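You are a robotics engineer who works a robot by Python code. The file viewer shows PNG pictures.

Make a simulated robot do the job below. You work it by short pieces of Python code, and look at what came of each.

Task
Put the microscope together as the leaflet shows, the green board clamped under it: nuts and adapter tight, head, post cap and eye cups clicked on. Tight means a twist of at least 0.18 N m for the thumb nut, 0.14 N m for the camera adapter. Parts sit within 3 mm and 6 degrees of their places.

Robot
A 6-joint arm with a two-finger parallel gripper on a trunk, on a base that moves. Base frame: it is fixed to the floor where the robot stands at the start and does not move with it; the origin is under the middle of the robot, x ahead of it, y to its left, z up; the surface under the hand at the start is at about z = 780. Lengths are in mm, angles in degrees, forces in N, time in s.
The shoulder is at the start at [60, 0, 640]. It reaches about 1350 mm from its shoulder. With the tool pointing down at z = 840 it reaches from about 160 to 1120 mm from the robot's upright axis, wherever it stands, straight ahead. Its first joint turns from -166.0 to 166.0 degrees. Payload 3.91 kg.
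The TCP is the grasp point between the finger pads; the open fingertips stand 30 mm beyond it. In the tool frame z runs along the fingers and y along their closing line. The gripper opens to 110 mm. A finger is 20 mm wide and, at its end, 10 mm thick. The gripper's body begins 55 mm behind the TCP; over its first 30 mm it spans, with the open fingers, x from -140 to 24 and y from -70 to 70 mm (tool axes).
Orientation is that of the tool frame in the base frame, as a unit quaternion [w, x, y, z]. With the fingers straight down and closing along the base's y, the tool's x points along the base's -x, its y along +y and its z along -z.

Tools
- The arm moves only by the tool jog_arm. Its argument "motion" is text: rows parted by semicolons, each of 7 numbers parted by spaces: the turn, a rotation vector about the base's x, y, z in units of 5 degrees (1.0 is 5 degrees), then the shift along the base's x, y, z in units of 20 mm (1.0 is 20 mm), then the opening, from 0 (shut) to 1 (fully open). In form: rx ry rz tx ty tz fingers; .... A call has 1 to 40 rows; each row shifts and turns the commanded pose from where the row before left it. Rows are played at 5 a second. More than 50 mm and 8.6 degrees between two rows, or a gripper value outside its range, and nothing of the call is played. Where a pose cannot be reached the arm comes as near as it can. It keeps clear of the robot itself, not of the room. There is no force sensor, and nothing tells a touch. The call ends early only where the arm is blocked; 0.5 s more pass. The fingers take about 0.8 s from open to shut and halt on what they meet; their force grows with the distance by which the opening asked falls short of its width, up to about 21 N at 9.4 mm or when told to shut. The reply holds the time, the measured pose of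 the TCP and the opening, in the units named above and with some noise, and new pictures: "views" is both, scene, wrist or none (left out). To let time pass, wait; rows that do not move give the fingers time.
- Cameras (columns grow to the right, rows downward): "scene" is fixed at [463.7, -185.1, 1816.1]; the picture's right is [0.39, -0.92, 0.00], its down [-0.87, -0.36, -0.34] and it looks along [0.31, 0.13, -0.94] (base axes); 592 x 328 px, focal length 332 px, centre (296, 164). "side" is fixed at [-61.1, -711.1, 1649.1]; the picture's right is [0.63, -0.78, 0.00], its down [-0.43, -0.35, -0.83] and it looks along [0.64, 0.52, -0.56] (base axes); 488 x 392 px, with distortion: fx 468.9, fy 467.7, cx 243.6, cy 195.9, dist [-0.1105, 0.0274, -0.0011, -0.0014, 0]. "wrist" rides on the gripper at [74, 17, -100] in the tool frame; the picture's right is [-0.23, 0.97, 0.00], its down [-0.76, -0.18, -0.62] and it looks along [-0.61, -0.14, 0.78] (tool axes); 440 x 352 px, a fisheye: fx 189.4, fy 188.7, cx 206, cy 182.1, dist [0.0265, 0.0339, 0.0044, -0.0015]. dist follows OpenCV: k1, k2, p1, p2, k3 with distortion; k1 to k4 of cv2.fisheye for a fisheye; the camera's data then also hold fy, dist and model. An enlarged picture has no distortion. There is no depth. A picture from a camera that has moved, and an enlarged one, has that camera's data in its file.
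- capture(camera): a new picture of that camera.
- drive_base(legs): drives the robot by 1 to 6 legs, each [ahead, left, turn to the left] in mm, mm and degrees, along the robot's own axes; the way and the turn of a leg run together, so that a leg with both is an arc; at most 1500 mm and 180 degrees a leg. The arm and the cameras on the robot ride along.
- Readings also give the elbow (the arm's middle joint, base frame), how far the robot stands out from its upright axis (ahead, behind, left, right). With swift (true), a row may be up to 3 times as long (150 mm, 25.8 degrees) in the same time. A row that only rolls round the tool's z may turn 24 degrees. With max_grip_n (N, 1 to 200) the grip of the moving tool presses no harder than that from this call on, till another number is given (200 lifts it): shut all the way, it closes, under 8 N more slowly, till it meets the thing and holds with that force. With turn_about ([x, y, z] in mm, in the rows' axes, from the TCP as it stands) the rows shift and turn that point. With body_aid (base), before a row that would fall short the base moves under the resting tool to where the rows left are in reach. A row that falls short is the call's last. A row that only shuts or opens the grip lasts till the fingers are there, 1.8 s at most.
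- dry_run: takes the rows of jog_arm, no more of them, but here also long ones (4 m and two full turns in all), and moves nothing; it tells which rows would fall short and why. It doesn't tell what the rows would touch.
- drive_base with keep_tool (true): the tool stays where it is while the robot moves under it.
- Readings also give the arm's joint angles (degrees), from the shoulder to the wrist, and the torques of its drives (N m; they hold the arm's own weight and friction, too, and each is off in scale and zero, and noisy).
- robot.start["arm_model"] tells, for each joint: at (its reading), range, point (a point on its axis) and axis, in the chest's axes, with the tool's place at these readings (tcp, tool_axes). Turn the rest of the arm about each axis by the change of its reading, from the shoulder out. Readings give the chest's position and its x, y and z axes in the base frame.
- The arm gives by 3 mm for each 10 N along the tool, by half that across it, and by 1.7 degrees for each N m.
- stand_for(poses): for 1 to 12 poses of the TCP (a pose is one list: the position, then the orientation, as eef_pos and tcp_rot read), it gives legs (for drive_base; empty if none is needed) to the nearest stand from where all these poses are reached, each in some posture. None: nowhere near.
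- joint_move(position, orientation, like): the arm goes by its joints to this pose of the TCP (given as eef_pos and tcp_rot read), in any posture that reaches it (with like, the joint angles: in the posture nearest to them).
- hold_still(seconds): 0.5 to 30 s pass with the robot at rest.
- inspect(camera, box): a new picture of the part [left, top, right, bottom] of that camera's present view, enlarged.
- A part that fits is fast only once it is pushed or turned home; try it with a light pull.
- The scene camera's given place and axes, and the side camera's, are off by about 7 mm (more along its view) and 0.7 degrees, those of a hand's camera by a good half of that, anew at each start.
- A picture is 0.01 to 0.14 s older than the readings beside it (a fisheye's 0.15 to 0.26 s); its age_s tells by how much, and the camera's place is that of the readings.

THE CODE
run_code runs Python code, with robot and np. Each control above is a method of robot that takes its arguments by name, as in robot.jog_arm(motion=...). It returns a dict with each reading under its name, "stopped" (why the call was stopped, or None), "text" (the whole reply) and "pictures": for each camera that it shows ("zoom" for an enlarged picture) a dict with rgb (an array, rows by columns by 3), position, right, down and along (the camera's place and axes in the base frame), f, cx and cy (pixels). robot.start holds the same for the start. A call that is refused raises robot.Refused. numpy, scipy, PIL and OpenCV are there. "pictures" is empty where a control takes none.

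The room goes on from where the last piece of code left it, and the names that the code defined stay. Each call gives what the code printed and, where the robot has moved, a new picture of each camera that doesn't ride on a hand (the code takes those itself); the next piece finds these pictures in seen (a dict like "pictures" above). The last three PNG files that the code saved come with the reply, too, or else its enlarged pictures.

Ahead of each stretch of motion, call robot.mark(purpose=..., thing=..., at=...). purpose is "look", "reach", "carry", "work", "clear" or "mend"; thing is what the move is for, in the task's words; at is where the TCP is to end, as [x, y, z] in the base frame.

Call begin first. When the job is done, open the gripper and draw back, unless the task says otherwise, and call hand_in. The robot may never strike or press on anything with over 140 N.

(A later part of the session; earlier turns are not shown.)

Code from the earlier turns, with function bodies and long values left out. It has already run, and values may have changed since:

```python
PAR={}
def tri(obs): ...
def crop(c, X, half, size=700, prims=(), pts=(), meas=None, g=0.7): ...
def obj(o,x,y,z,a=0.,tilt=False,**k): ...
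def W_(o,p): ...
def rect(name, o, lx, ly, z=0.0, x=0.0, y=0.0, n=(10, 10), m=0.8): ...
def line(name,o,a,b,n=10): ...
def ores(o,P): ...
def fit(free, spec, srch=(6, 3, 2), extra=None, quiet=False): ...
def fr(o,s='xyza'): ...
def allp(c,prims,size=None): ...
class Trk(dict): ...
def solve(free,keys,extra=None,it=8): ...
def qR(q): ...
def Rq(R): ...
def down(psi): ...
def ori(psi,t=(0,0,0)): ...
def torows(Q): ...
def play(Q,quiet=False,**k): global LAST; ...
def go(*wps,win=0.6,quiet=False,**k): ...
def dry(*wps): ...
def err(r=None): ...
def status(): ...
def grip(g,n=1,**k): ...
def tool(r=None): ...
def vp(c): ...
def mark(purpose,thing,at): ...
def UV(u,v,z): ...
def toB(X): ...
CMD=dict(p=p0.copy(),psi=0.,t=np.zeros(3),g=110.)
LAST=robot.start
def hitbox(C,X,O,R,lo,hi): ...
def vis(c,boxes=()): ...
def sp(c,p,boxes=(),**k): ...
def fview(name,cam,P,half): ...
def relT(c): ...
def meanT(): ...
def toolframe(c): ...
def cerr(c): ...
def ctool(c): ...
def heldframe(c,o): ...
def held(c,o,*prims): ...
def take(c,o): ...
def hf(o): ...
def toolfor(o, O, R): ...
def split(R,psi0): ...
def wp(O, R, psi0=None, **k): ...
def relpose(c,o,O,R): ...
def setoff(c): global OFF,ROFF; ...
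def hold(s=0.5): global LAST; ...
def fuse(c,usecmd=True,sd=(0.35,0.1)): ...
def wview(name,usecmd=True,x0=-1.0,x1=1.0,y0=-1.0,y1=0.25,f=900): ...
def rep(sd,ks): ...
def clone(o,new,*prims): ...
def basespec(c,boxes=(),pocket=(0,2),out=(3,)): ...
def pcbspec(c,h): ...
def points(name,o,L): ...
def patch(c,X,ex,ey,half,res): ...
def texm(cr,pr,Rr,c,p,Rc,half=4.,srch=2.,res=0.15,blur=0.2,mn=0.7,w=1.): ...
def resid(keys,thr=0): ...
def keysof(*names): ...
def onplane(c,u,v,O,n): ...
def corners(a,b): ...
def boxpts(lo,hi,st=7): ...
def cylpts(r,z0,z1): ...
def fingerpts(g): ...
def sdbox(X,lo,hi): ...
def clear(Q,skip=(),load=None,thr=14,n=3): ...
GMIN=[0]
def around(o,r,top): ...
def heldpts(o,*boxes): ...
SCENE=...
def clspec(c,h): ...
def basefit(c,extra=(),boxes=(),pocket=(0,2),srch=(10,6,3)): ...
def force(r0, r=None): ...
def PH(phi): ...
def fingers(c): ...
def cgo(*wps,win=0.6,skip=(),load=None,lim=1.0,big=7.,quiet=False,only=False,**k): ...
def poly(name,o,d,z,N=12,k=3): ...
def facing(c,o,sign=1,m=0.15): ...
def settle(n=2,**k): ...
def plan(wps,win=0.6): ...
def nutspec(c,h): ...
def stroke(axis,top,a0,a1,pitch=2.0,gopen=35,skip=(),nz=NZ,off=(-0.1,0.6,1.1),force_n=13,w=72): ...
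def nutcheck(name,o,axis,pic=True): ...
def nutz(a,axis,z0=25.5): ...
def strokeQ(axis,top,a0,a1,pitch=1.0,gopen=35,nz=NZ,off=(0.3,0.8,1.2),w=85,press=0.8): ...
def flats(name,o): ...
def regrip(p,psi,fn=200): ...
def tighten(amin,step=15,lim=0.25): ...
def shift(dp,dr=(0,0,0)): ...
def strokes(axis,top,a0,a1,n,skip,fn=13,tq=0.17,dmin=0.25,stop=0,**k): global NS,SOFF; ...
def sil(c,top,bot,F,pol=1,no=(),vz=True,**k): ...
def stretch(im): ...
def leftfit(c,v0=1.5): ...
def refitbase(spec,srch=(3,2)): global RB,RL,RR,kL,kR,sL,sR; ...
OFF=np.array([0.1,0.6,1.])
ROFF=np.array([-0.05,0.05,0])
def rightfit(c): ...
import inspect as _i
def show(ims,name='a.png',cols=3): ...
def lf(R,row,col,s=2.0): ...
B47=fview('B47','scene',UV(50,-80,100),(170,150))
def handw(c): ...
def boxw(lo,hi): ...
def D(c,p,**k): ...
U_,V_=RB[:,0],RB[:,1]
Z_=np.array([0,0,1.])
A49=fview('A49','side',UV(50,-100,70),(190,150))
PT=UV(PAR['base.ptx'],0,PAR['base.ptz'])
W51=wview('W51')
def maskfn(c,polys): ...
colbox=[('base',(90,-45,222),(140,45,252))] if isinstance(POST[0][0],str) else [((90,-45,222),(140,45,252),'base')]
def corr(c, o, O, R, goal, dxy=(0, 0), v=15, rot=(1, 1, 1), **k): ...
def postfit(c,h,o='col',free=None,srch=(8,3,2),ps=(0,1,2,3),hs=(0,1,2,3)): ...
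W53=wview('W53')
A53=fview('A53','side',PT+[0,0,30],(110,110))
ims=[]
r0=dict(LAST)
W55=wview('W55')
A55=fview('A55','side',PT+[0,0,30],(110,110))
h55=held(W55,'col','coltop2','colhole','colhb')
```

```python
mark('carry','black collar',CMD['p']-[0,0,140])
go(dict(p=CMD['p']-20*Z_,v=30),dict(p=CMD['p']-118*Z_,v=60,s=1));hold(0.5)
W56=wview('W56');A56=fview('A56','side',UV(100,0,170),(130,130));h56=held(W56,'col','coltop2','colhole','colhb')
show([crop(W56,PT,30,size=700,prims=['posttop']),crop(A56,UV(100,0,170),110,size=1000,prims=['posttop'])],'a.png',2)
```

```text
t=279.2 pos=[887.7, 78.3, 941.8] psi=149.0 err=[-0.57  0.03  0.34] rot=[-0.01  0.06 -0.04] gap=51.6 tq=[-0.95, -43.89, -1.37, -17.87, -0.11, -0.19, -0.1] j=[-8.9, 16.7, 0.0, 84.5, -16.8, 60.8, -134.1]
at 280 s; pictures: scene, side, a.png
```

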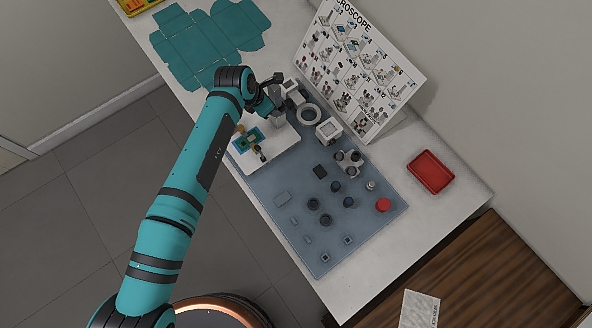

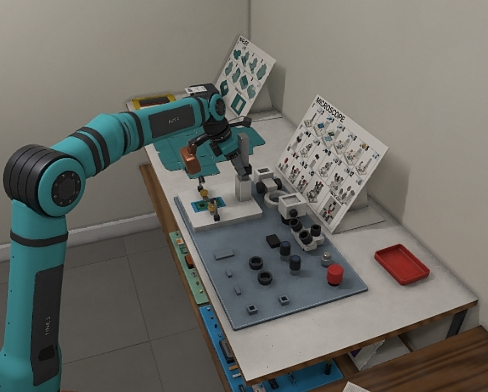

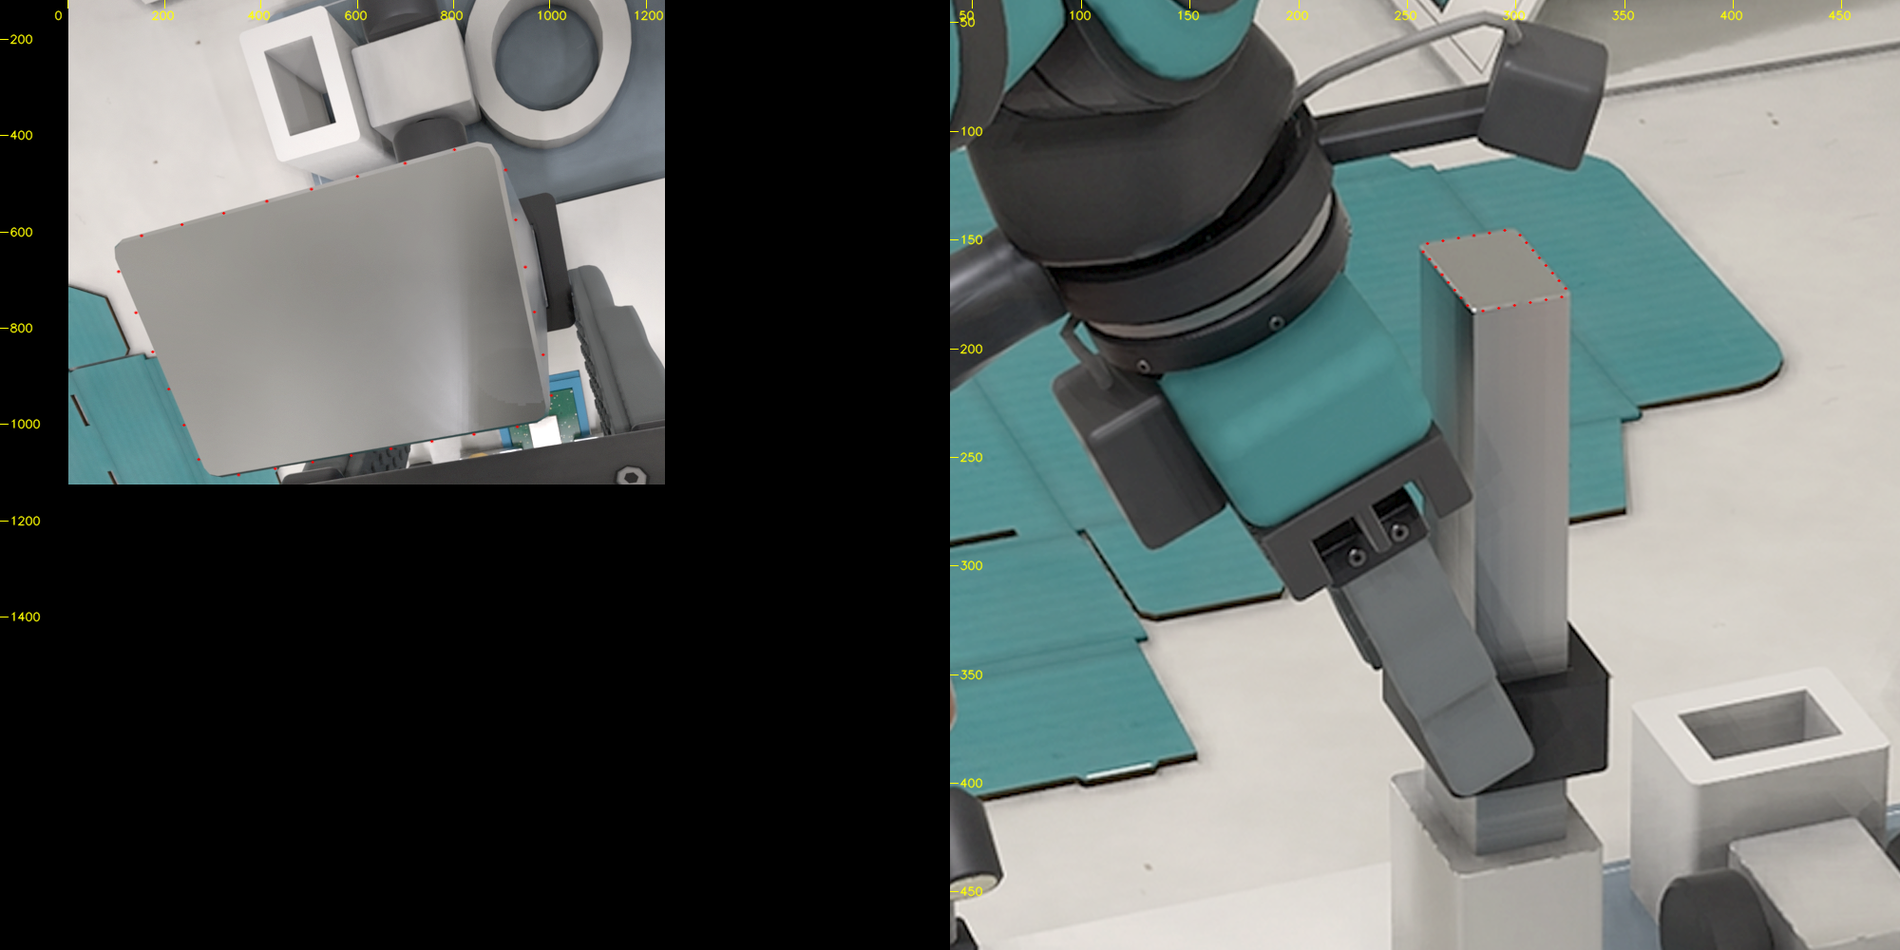

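```python
obj('cw',*UV(117.1,0,124),a=PAR['base.a']);rect('cwb','cw',40,52,z=-25,n=(8,8),m=0.6);rect('cwt','cw',40,52,n=(8,8),m=0.6)
k=fit(['cw.z'],[D(A56,'cwb',sides=[3],pol=1,thr=4)],srch=(8,2));print(toB(W_('cw',(0,0,-25))))
gap=toB(W_('cw',(0,0,-25)))[2]-76.7;print(gap)
r0=dict(LAST)
go(dict(p=CMD['p']-(gap-0.2)*Z_,v=30,s=1));print(force(r0))
A57=fview('A57','side',UV(200,0,30),(130,110));B57=fview('B57','scene',UV(210,0,10),(130,130))
ap=['armhole','armtop','ringin','ringout']
show([crop(A57,UV(200,10,30),105,size=950,prims=ap),crop(B57,UV(215,10,10),105,size=950,prims=ap)],'a.png',2)
```

```text
cw.z=929.21(0.15)
   res A56/cwb:8:0.09
[117.1    0.    97.23]
20.528939008629365
t=281.4 pos=[887.5, 77.6, 922.0] psi=149.0 err=[-0.77 -0.67  0.87] rot=[-0.04 -0.05 -0.03] gap=51.6 tq=[-2.02, -43.05, -1.5, -18.23, 0.33, -0.13, -0.09] j=[-9.0, 17.0, 0.0, 86.2, -17.3, 58.8, -133.3]
[1.22 0.63]
at 281 s; pictures: scene, side, a.png
```

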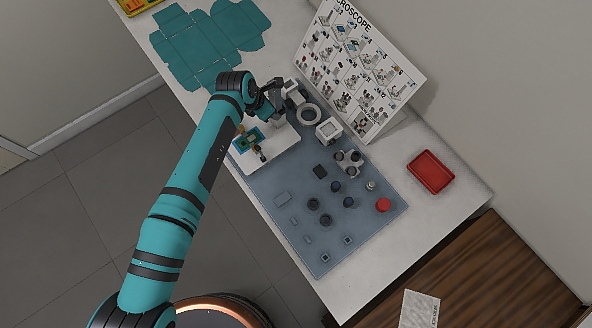

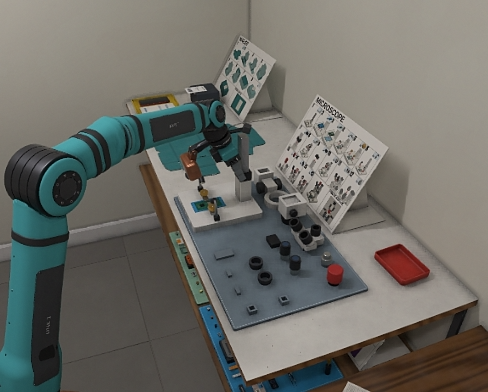

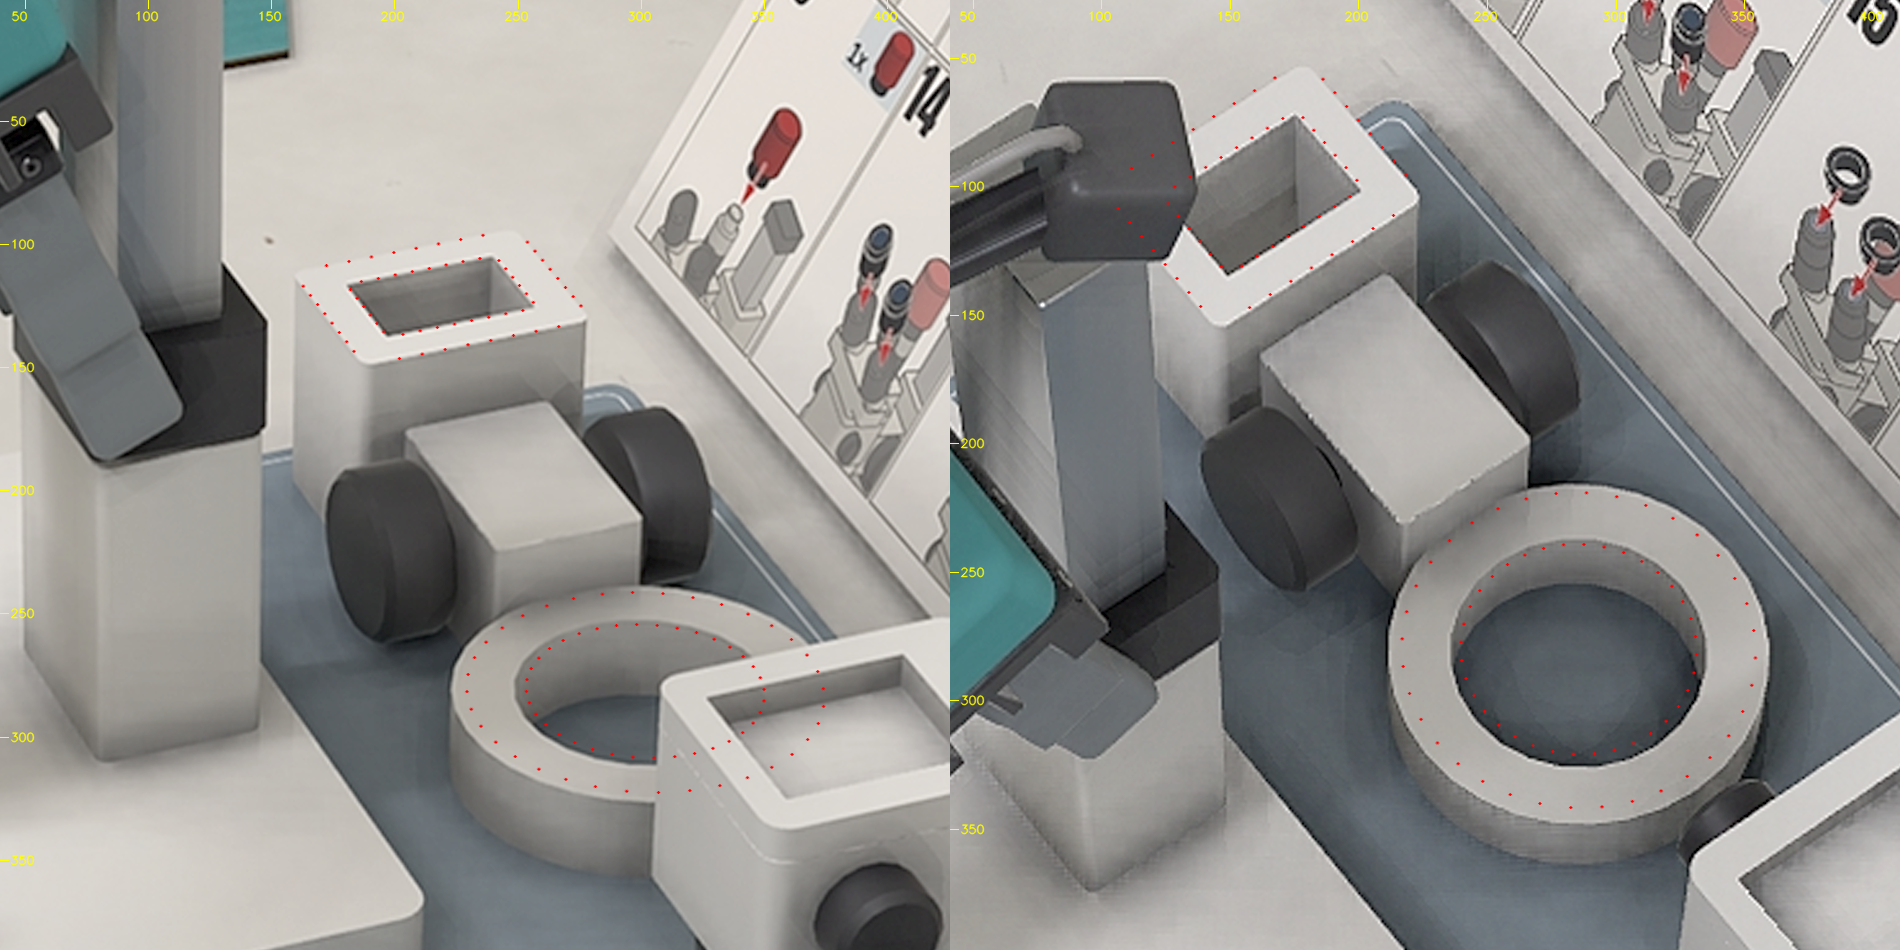

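```python
PAR['arm.ri']=56.5;PAR['arm.ro']=85.
def circmask(c,p,fn):
    return lambda X: fn(X)
S=[D(A57,'armhole',pol=1,thr=4),D(A57,'armtop',sides=[1,2],pol=-1,thr=2),D(B57,'armhole',sides=[2,3],pol=1,thr=4),D(B57,'armtop',sides=[2],pol=-1,thr=2),
   D(B57,'ringin',pol=1,thr=4),D(B57,'ringout',pol=-1,thr=3),
   sp(A57,'ringin',[('base',(178,-190,-20),(258,-110,60))],pol=1,thr=3),
   D(W51,'armhole',pol=1,thr=4),D(W51,'ringin',pol=1,thr=4),D(W51,'armtop',sides=[0,3],pol=-1,thr=3)]
k=fit(fr('arm')+['arm.hl','arm.hw','arm.l','arm.w','arm.rx','arm.rz','arm.ri','arm.ro'],S,srch=(3,2,2))
print(toB(W_('arm',(0,0,0))))
for nm,c,uv in (('A',A57,[(205,176),(261,163),(300,211),(241,223)]),('B',B57,[(162,166),(211,135),(267,199),(218,231)])): pass
for a,b in zip([(205,176),(261,163),(300,211),(241,223)],[(162,166),(211,135),(267,199),(218,231)]):
    r=tri([(A57,*a),(B57,*b)]);print(r if not isinstance(r,np.ndarray) else toB(r))
show([crop(A57,UV(215,20,10),85,size=630,prims=ap,meas=k),crop(B57,UV(215,10,10),95,size=630,prims=ap,meas=k),crop(W51,UV(215,10,10),115,size=630,prims=ap,meas=k)],'a.png',3)
```

```text
arm.x=1036.45(0.10)  arm.y=80.12(0.06)  arm.z=841.27(0.13)  arm.a=59.07(0.06)  arm.hl=24.56(0.13)  arm.hw=36.33(0.17)  arm.l=44.75(0.20)  arm.w=57.17(0.17)  arm.rx=-118.11(0.11)  arm.rz=-34.66(0.20)  arm.ri=56.42(0.10)  arm.ro=83.90(0.15)
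   res A57/armhole:28:0.16 A57/armtop:16:0.19 B57/armhole:14:1.26 B57/armtop:8:0.99 B57/ringin:36:0.17 B57/ringout:33:0.17 A57/ringin:20:0.18 W51/armhole:28:0.30 W51/ringin:29:1.37 W51/armtop:16:0.20
[220.27  77.34  34.29]
(array([1008.05,   68.51,  823.  ]), [0.08, 0.08])
(array([1036.49,   50.34,  824.86]), [0.1, 0.1])
(array([1011.01,    5.35,  823.6 ]), [0.15, 0.15])
(array([980.99,  23.12, 823.83]), [0.38, 0.38])
at 281 s; pictures: a.png
```

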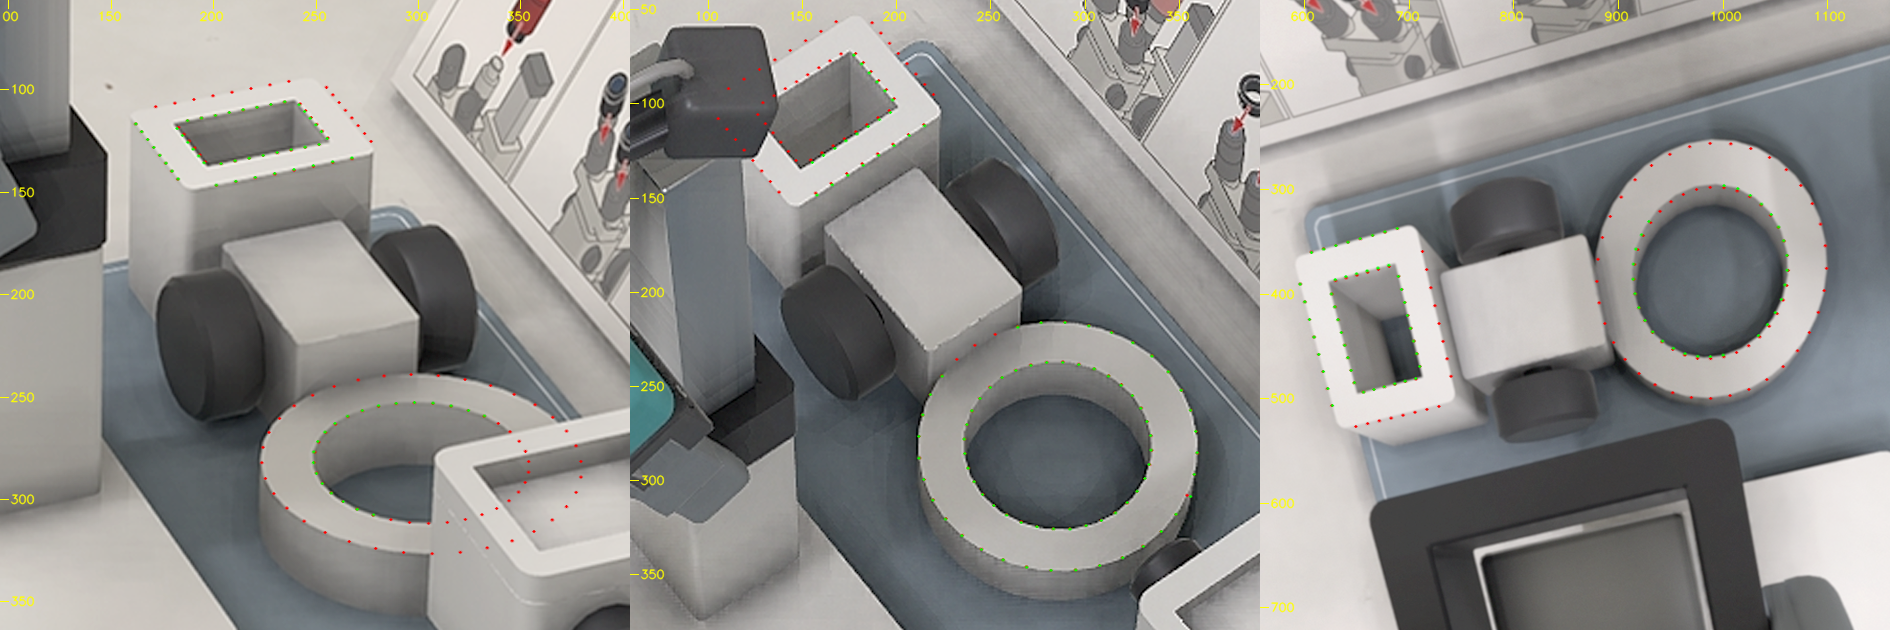

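```python
fuse(W51,sd=(2.,0.15))
S2_=S+[sp(W51,'baseout',colbox,sides=[0,3],thr=2.)]
k=fit(vp(W51)+fr('arm')+['arm.hl','arm.hw','arm.l','arm.w','arm.rx','arm.rz','arm.ri','arm.ro'],S2_,srch=(4,2,2))
print(toB(W_('arm',(0,0,0))),cerr(W51))
for p in ([1008.05,68.51,823.],[1036.49,50.34,824.86],[1011.01,5.35,823.6],[980.99,23.12,823.83]): print(toB(np.array(p)))
show([crop(A57,UV(215,20,10),85,size=630,prims=ap,meas=k),crop(B57,UV(215,10,10),95,size=630,prims=ap,meas=k),crop(W51,UV(215,10,10),115,size=630,prims=ap,meas=k)],'a.png',3)
```

```text
W51_0=-0.59(0.84)  W51_1=-0.49(0.81)  W51_2=0.41(0.47)  W51_3=-0.05(0.12)  W51_4=-0.05(0.12)  W51_5=0.01(0.06)  arm.x=1034.90(0.19)  arm.y=79.49(0.13)  arm.z=842.15(0.17)  arm.a=59.42(0.07)  arm.hl=24.34(0.13)  arm.hw=36.36(0.12)  arm.l=44.13(0.21)  arm.w=56.21(0.20)  arm.rx=-116.99(0.18)  arm.rz=-35.14(0.22)  arm.ri=56.21(0.09)  arm.ro=83.84(0.15)
   res A57/armhole:28:0.07 A57/armtop:16:0.03 B57/armhole:14:0.12 B57/armtop:8:0.04 B57/ringin:36:0.12 B57/ringout:33:0.09 A57/ringin:20:0.13 W51/armhole:28:0.07 W51/ringin:36:0.24 W51/armtop:16:0.05 W51/baseout:7:0.09
[219.25  76.01  35.16] (array([-0.57, -0.38,  1.03]), array([-0.1 ,  0.11,  0.09]))
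[201.7   52.92  16.02]
[235.42  51.71  17.88]
[236.32   0.01  16.62]
[201.43   0.08  16.85]
at 281 s; pictures: a.png
```

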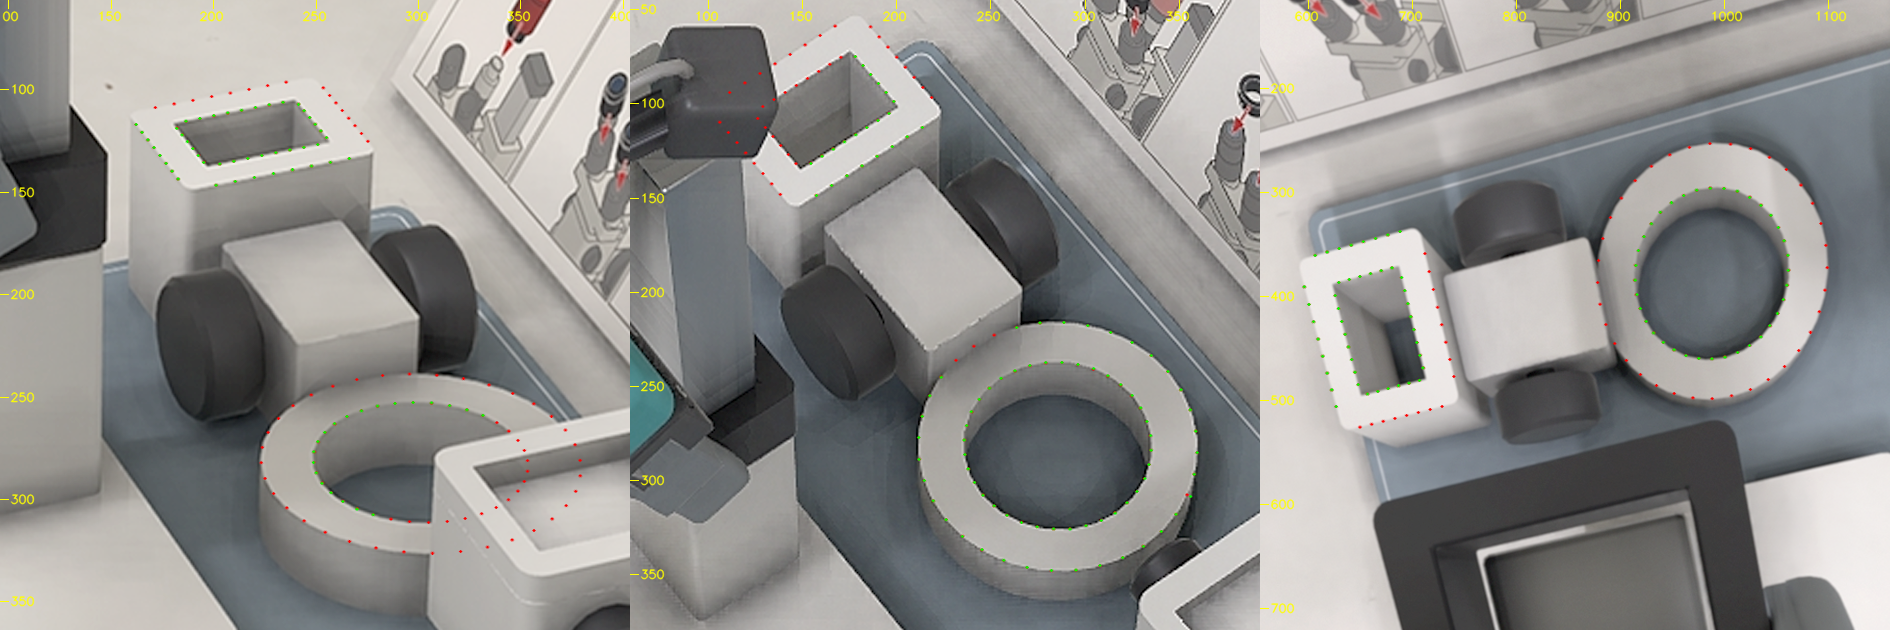

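```python
SCENE['col']=([97,-26,76.7],[137.2,26,101.7]);GMIN[0]=0
SCENE['armS']=([191.2,54,-20],[247.3,98,35.2]);SCENE['armB']=([201.5,0,-20],[237,54,16.8]);SCENE['armK']=([180,3,-20],[199,50,25]);SCENE['armK2']=([239,3,-20],[260,50,25])
Oa=W_('arm',(0,0,0));Ga=Oa+[0,0,30.9-15.2]
p0=CMD['p'].copy();Rt=ori(CMD['psi'],CMD['t'])
psiA=PAR['arm.a']+90
pa=[dict(g=66,T=0.4),dict(p=p0-62*Rt[:,2],v=110)]
pb=[dict(p=UV(95,70,192),psi=psiA,t=np.zeros(3),g=60,v=170),dict(p=UV(185,82,180),v=170),dict(p=Ga+[0,0,60]-OFF,v=170),dict(p=Ga+[0,0,0]-OFF,t=-ROFF,v=60,s=1)]
Q=cgo(*pa,*pb,only=True);dry(*pa,*pb)
```

```text
clearance (21 rows): fingers-col -11.6@2.0, fingers-post -9.8@1.0, fingers-armB 4.5@21.0, copper-col 5.2@21.0, fingers-armS 7.4@20.7, fingers-housing 7.5@2.0, fingers-armK2 9.6@21.0, copper-post 9.9@21.0, fingers-armK 10.4@20.0, body-post 11.5@0.3, camera-post 13.9@0.3
every row is in reach
at 281 s; pictures: scene, side
```

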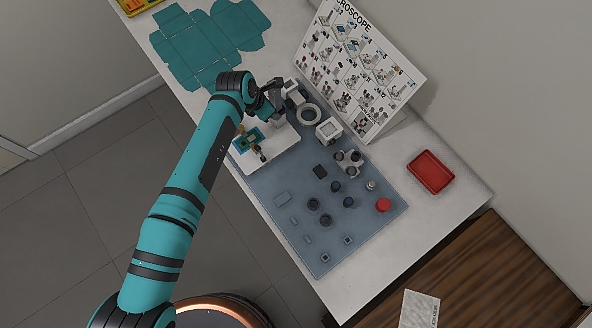

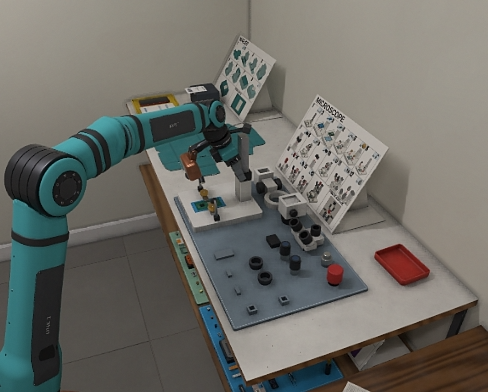

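```python
A58=fview('A58','side',UV(0,0,170),(150,130));B58=fview('B58','scene',UV(0,0,170),(150,150))
def cop(c,x=(-140,-80),y=(-47,47),z=(-55,-125)):
    p,R=c['tool'][:2];return np.array([p+np.array(R)@[a,b,d] for a in x for b in y for d in z])
show([crop(c,cop(c).mean(0),80,size=630,pts=cop(c)) for c in (A58,A49,B47)],'a.png',3)
```

```text
at 281 s; pictures: a.png
```

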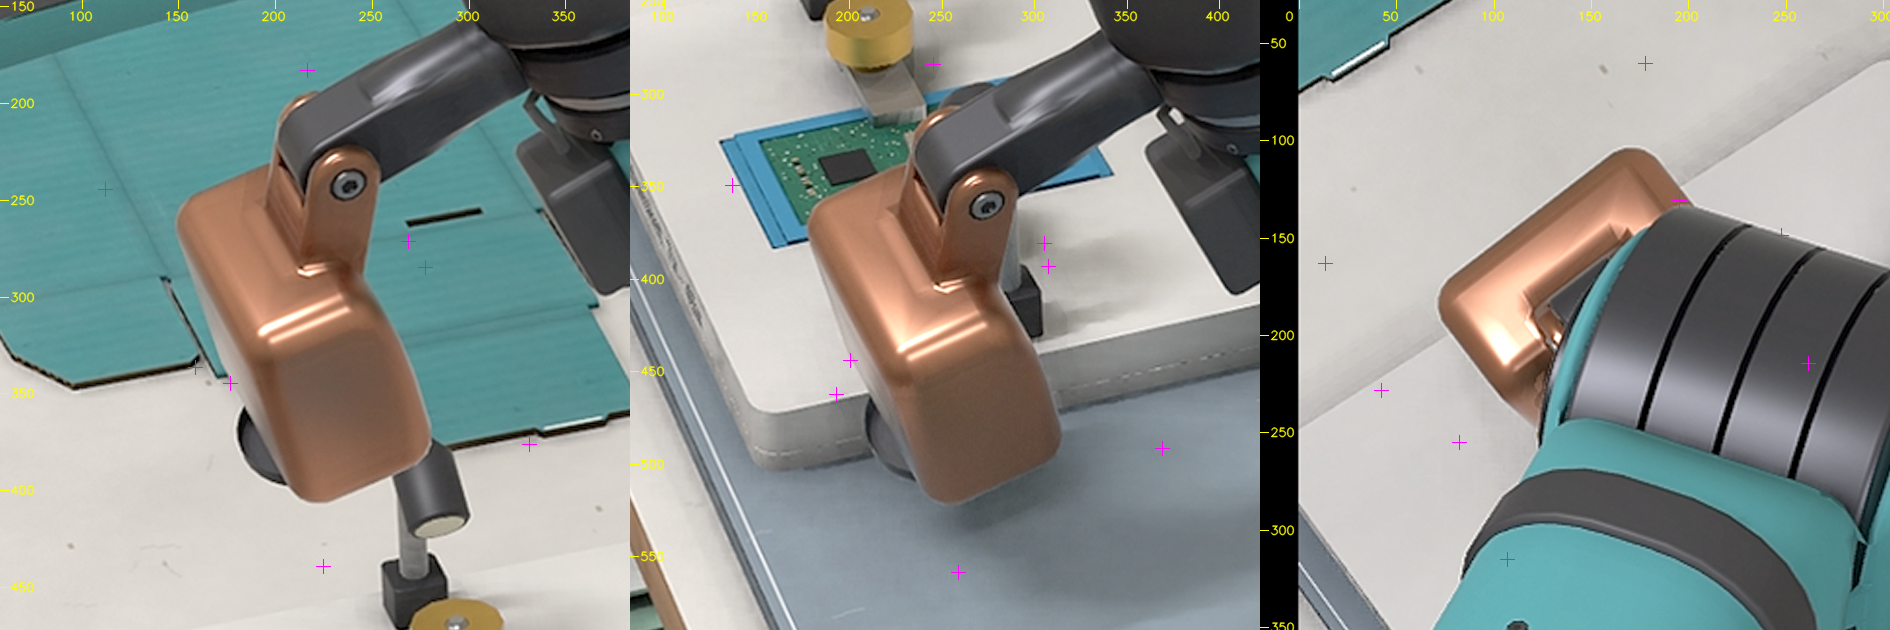

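```python
mark('clear','black collar',pa[1]['p'])
go(*pa)
mark('reach','focus arm',Ga)
cgo(*pb,big=4)
hold(0.6)
W59=wview('W59');A59=fview('A59','side',UV(190,40,60),(130,110))
show([crop(W59,Oa,75,size=900,prims=ap),crop(A59,UV(200,40,50),90,size=900,prims=ap)],'a.png',2)
```

```text
t=283.5 pos=[866.7, 91.3, 979.3] psi=149.0 err=[0.1  0.62 1.42] rot=[-0.12  0.09 -0.06] gap=65.9 tq=[-1.42, -41.65, -1.51, -18.5, -0.1, -0.05, -0.02] j=[-10.2, 14.5, 0.0, 83.6, -16.8, 64.1, -133.7]
clearance (16 rows): fingers-post -3.3@4.0, fingers-armB 4.5@16.0, copper-col 5.2@16.0, fingers-armS 7.4@15.7, fingers-armK2 9.6@16.0, copper-post 9.9@16.0, fingers-armK 10.4@15.0
Traceback (most recent call last):
  File "code122", line 4, in <module>
    cgo(*pb,big=4)
    ~~~^^^^^^^^^^^
  File "code45", line 5, in cgo
    if any(v[0]<(lim if kk[0] in('fingers','load') else big) for kk,v in b.items()): raise RuntimeError('too near; not moved')
                                                                                     ^^^^^^^^^^^^^^^^^^^^^^^^^^^^^^^^^^^^^^^^^
RuntimeError: too near; not moved
at 284 s; pictures: scene, side
```

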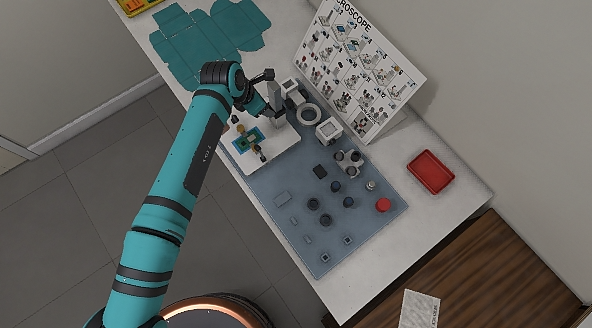

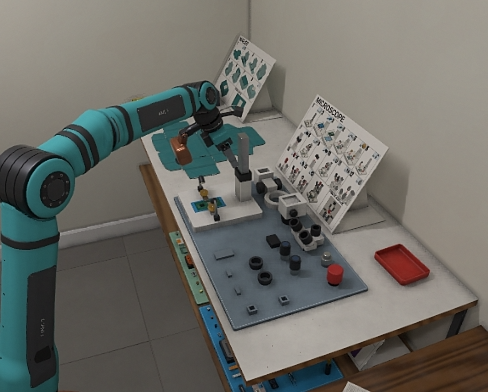

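```python
pb=[dict(p=UV(72,84,192),psi=psiA,t=np.zeros(3),g=60,v=170),dict(p=UV(185,84,182),v=170),dict(p=Ga+[0,0,60]-OFF,v=170),dict(p=Ga+[0,0,0]-OFF,t=-ROFF,v=60,s=1)]
cgo(*pb,big=4,lim=4)
hold(0.6)
W59=wview('W59');A59=fview('A59','side',UV(190,40,60),(130,110))
show([crop(W59,Oa,75,size=900,prims=ap),crop(A59,UV(200,40,50),90,size=900,prims=ap)],'a.png',2)
```

```text
clearance (17 rows): fingers-armB 4.5@17.0, copper-col 5.2@17.0, fingers-armS 7.4@16.7, fingers-armK2 9.6@17.0, copper-post 9.9@17.0, fingers-armK 10.4@16.0, fingers-post 12.7@4.7
t=287.2 pos=[1033.4, 78.3, 862.5] psi=149.4 err=[-1.4  -0.59  5.65] rot=[ 0.11 -0.23  0.09] gap=59.9 tq=[-0.61, -43.57, -1.53, -4.11, 0.21, 0.31, -0.11] j=[-4.6, 40.7, 0.0, 52.8, 0.0, 86.0, -144.9]
at 288 s; pictures: scene, side, a.png
```

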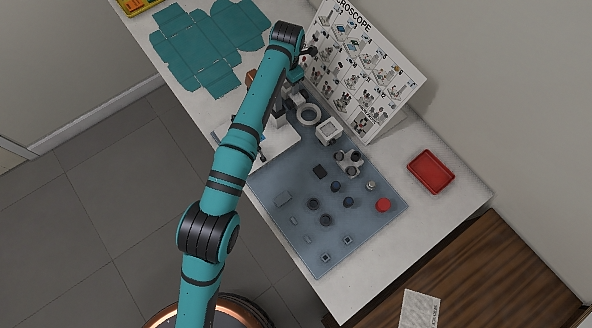

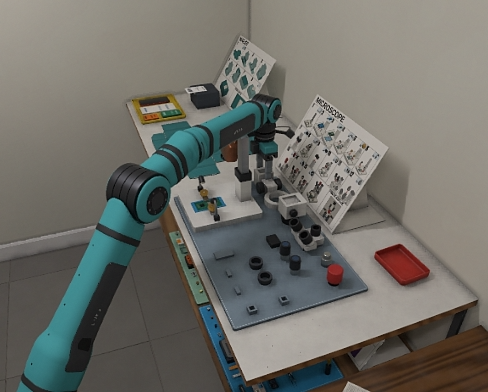

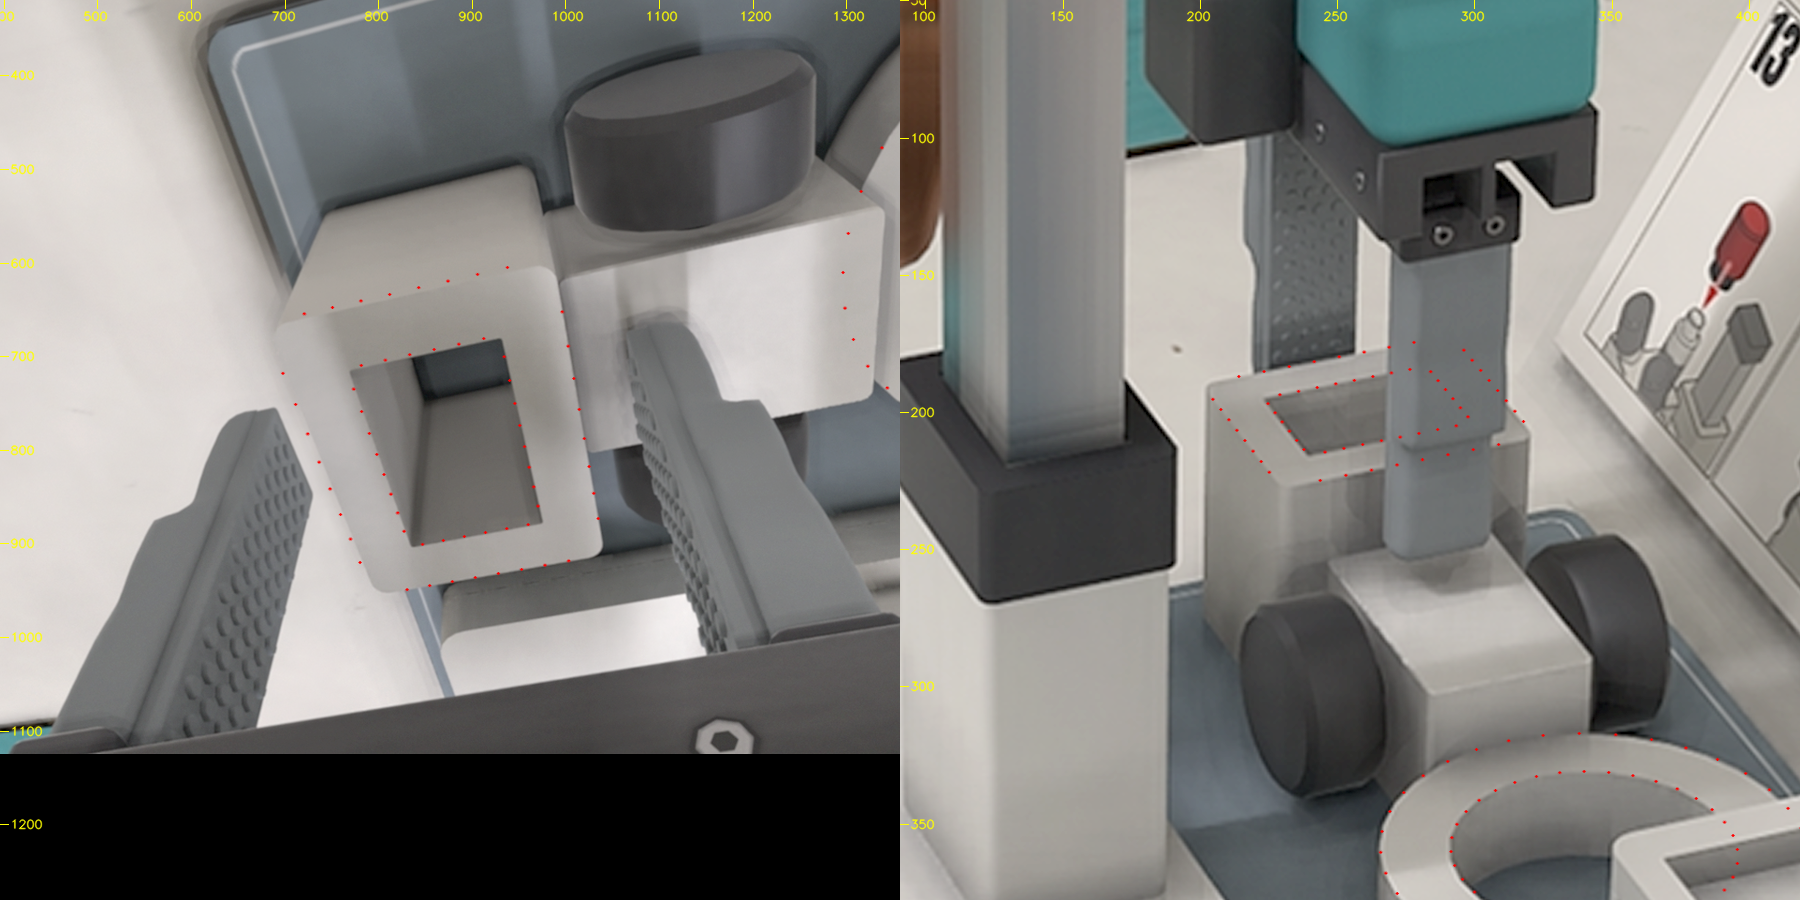

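```python
rc=dict(LAST)
print({k_:v for k_,v in LAST.items() if k_ not in('text','pictures')})
Ac=fview('A60','side',PT,(170,130))
mark('mend','focus arm',CMD['p']+[0,0,22])
go(dict(p=CMD['p']+[0,0,22],v=50,s=1))
A61=fview('A61','side',PT,(170,130))
print(robot.start['arm_model'])
show([crop(Ac,PT,110,size=900,prims=['posttop']),crop(A61,PT,110,size=900,prims=['posttop'])],'a.png',2)
```

```text
{'stopped': None, 'time_s': 287.8, 'eef_pos': [1033.5, 78.3, 862.5], 'tcp_rot': [-0.001, 0.965, -0.263, 0.003], 'finger_gap': 59.9, 'joint angles': [-4.6, 40.7, 0.0, 52.7, 0.0, 86.0, -144.9], 'joint torques': [-1.38, -39.18, -1.22, -2.82, 0.17, 0.37, -0.12], 'elbow': [482.5, 33.9, 1060.2], 'robot x, y, heading': [2.0, 0.7, 0.0], 'stands out': [1113.0, 305.0, 305.0, 305.0], 'chest position': [64.0, -0.3, 639.4], 'chest axes': [[1.0, 0.0, -0.0048], [0.0, 1.0, -0.0003], [0.0048, 0.0003, 1.0]]}
t=289.4 pos=[1035.1, 79.1, 878.5] psi=149.4 err=[ 0.3   0.21 -0.35] rot=[-0.05  0.05  0.09] gap=59.9 tq=[-0.91, -64.09, -1.4, -18.3, 0.31, 0.38, -0.09] j=[-4.6, 41.0, 0.0, 50.4, 0.0, 88.4, -144.9]
{'at': [3.36, -5.74, 0.0, 92.75, 0.0, 92.9, -3.35], 'range': [[-164.0, 164.0], [-84.0, 118.0], [0.0, 0.0], [2.0, 147.0], [-164.0, 164.0], [-115.0, 115.0], [-172.0, 172.0]], 'point': [[-1.2, 0.0, -149.3], [-1.6, 0.1, 0.7], [-19.8, 1.1, 177.6], [-16.4, 0.9, 595.1], [155.6, -9.2, 650.8], [526.5, -31.0, 671.2], [526.8, -31.0, 601.2]], 'axis': [[0.0025, -0.0001, -1.0], [0.0586, 0.9983, 0.0001], [0.0, 0.0, 0.0], [0.0586, 0.9983, 0.0001], [0.9968, -0.0585, 0.0547], [0.0586, 0.9983, 0.0001], [0.004, -0.0001, -1.0]], 'slides': [False, False, False, False, False, False, False], 'tcp': [527.4, -31.0, 466.2], 'tool_axes': [[-1.0, 0.0001, -0.004], [0.0001, 1.0, -0.0001], [0.004, -0.0001, -1.0]]}
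at 289 s; pictures: scene, side, a.png
```

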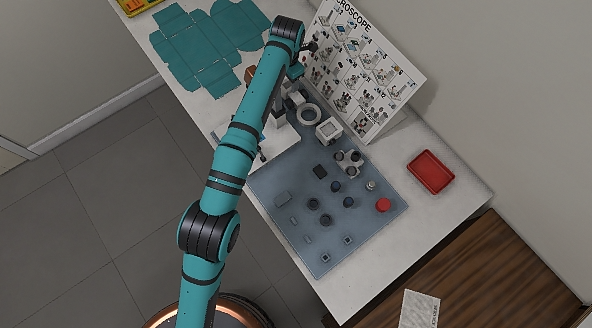

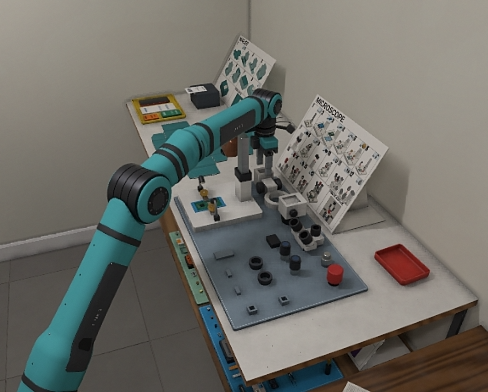

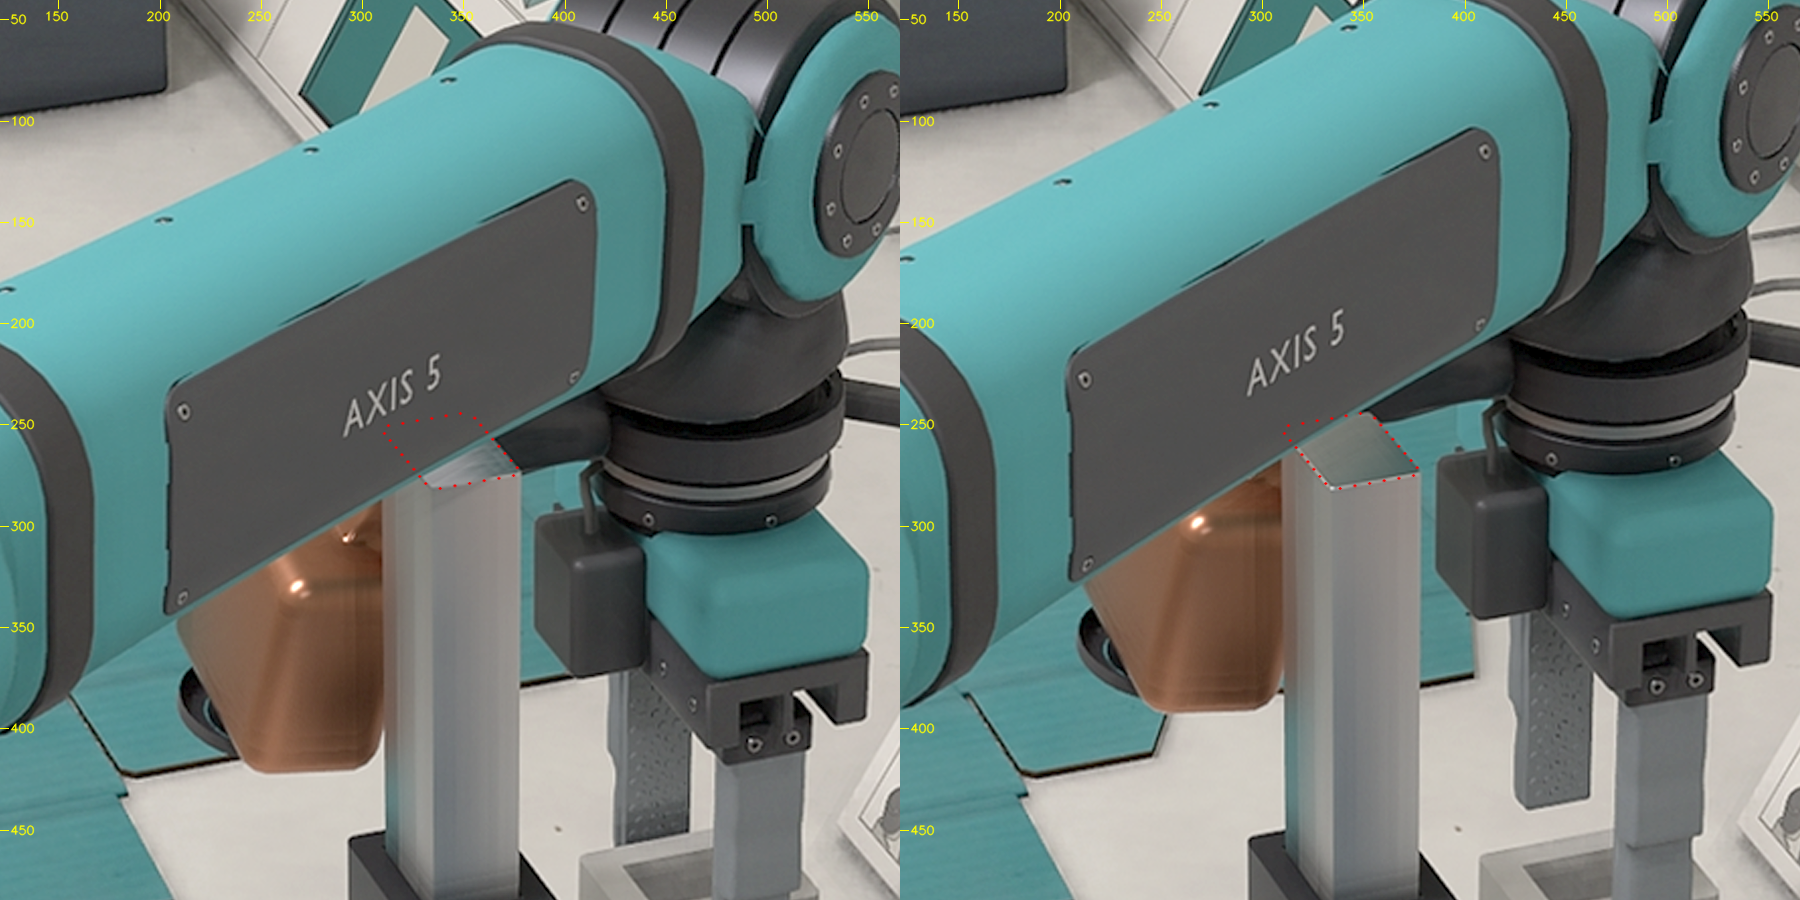

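```python
AM=robot.start['arm_model']
_p=np.array(AM['point']);_ax=np.array(AM['axis'])
L1=np.linalg.norm(_p[3]-_p[1]);L2=np.linalg.norm(_p[5]-_p[3])
_e=(_p[5]-_p[3])/L2;DEL=np.arccos(_e@_ax[4]/np.linalg.norm(_ax[4]));print(L1,L2,np.degrees(DEL))
SH=np.array([62.,0.,640.])
def armik(p,R,sh=None):
    sh=SH if sh is None else sh
    W=p-205*R[:,2];d=W-sh;r=np.hypot(*d[:2]);h=np.r_[d[:2]/r,0];D_=np.linalg.norm(d)
    a=np.arctan2(d[2],r)+np.arccos(np.clip((L1**2+D_**2-L2**2)/(2*L1*D_),-1,1))
    E=sh+L1*(np.cos(a)*h+np.sin(a)*Z_);f=W-E;s=np.arctan2(f[2],f@h)-DEL
    ax=np.cos(s)*h+np.sin(s)*Z_
    return E,W,ax,h
def forepts(p,R,sh=None):
    E,W,ax,h=armik(p,R,sh);l=np.cross(Z_,h);n=np.cross(ax,l)
    sec=[(a,b) for a in np.arange(-45,46,9.) for b in(-48,)]+[(s*48,b) for s in(-1,1) for b in np.arange(-42,43,12.)]
    return np.array([W-ax*t+l*a+n*b*(1+max(0,t-110)*0.0012) for t in np.arange(50,420,10.) for a,b in sec])
Rg=ori(psiA)
def fclear(p,R,sh=None,names=None):
    X=toB(forepts(p,R,sh));return min((float(sdbox(X,B).min()),n) for n,B in SCENE.items() if names is None or n in names)
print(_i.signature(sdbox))
print(armik(np.array([1033.5,78.3,862.5]),Rg)[0],rc['elbow'])
try:
    print('contact',fclear(np.array([1033.5,78.3,862.5]),Rg))
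    for dx in(60,80,100,120,140): print(dx,fclear(Ga,Rg,SH+[dx,0,0]))
except Exception as e: print(e)
sc=seen['scene']
def ray(c,u,v,z):
    d=np.array(c['along'])+np.array(c['right'])*(u-c['cx'])/c['f']+np.array(c['down'])*(v-c['cy'])/c['f'];p=np.array(c['position']);return p+d*(z-p[2])/d[2]
for uv,z in(((215,150),780),((300,275),780),((110,0),780),((322,322),700),((322,322),500)): X=ray(sc,*uv,z);print(uv,X.round(),toB(X).round())
print(toB(np.zeros(3)))
```

```text
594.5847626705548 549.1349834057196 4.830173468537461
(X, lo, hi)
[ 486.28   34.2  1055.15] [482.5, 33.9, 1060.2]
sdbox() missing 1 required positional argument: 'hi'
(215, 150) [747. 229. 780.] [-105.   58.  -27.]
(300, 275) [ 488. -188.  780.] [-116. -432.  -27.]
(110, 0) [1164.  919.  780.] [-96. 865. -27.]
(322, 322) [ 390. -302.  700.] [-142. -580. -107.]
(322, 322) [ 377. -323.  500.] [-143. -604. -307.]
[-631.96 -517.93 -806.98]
at 289 s; pictures: none, as the robot has not moved
```

```python
def fclear(p,R,sh=None,names=None):
    X=toB(forepts(p,R,sh));return min((round(float(sdbox(X,*map(np.array,B[:2])).min()),1),n) for n,B in SCENE.items() if len(B)==2 and (names is None or n in names))
print('contact',fclear(np.array([1033.5,78.3,862.5]),Rg))
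for dx in(0,60,80,100,120,140): print(dx,fclear(Ga,Rg,SH+[dx,0,0]),fclear(Ga,Rg,SH+[dx,dx*0.6,0]))
# later grasps
for nm,p in(('body',UV(215,-144,70)),('cap',UV(125,-224,12)),('ring',UV(0,0,190))): print(nm,fclear(p,Rg,SH+[110,0,0]))
```

```text
contact (-0.6, 'post')
0 (-4.5, 'post') (-4.5, 'post')
60 (5.4, 'post') (5.1, 'post')
80 (7.8, 'post') (7.9, 'post')
100 (10.2, 'post') (10.5, 'post')
120 (12.5, 'post') (12.9, 'post')
140 (14.2, 'post') (14.8, 'post')
body (108.4, 'post')
cap (167.2, 'ep1')
ring (185.1, 'post')
at 289 s; pictures: none, as the robot has not moved
```

```python
mark('mend','focus arm',CMD['p'])
r=robot.drive_base(legs=[[110,0,0]],keep_tool=True)
print(r['text'][:900])
LAST=r
hold(0.6);status()
print({k_:LAST[k_] for k_ in('robot x, y, heading','chest position','chest axes','elbow')})
W62=wview('W62',usecmd=False);A62=fview('A62','side',UV(160,40,140),(170,150))
show([crop(W62,Oa,75,size=900,prims=ap),crop(A62,UV(170,40,140),140,size=900,prims=ap+['posttop'])],'a.png',2)
```

```text
time_s: 292.4
eef_pos: [1034.5, 78.5, 879.3]
tcp_rot: [0.0, 0.964, -0.264, 0.0]
finger_gap: 59.9
joint angles: [-5.2, 27.6, 0.0, 72.9, 0.0, 79.3, -144.3]
joint torques: [-0.41, -52.9, -1.02, -18.01, 0.34, 0.29, -0.13]
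elbow: [485.7, 29.0, 1146.6]
robot x, y, heading: [110.4, 0.2, -0.1]
stands out: [1004.0, 304.0, 305.0, 305.0]
chest position: [175.1, 0.7, 638.3]
chest axes: [[1.0, -0.0013, -0.0052], [0.0013, 1.0, -0.0004], [0.0052, 0.0004, 1.0]]
t=293.0 pos=[1034.3, 78.4, 879.6] psi=149.4 err=[-0.5  -0.49  0.75] rot=[-0.05  0.05 -0.05] gap=59.9 tq=[-0.83, -52.92, -1.29, -17.56, 0.35, 0.23, -0.12] j=[-5.2, 27.6, 0.0, 72.8, 0.0, 79.3, -144.3]
{'robot x, y, heading': [110.3, 0.2, -0.1], 'chest position': [174.9, 0.7, 638.3], 'chest axes': [[1.0, -0.0013, -0.0052], [0.0013, 1.0, -0.0004], [0.0052, 0.0004, 1.0]], 'elbow': [485.7, 29.0, 1146.6]}
at 293 s; pictures: scene, side, a.png
```

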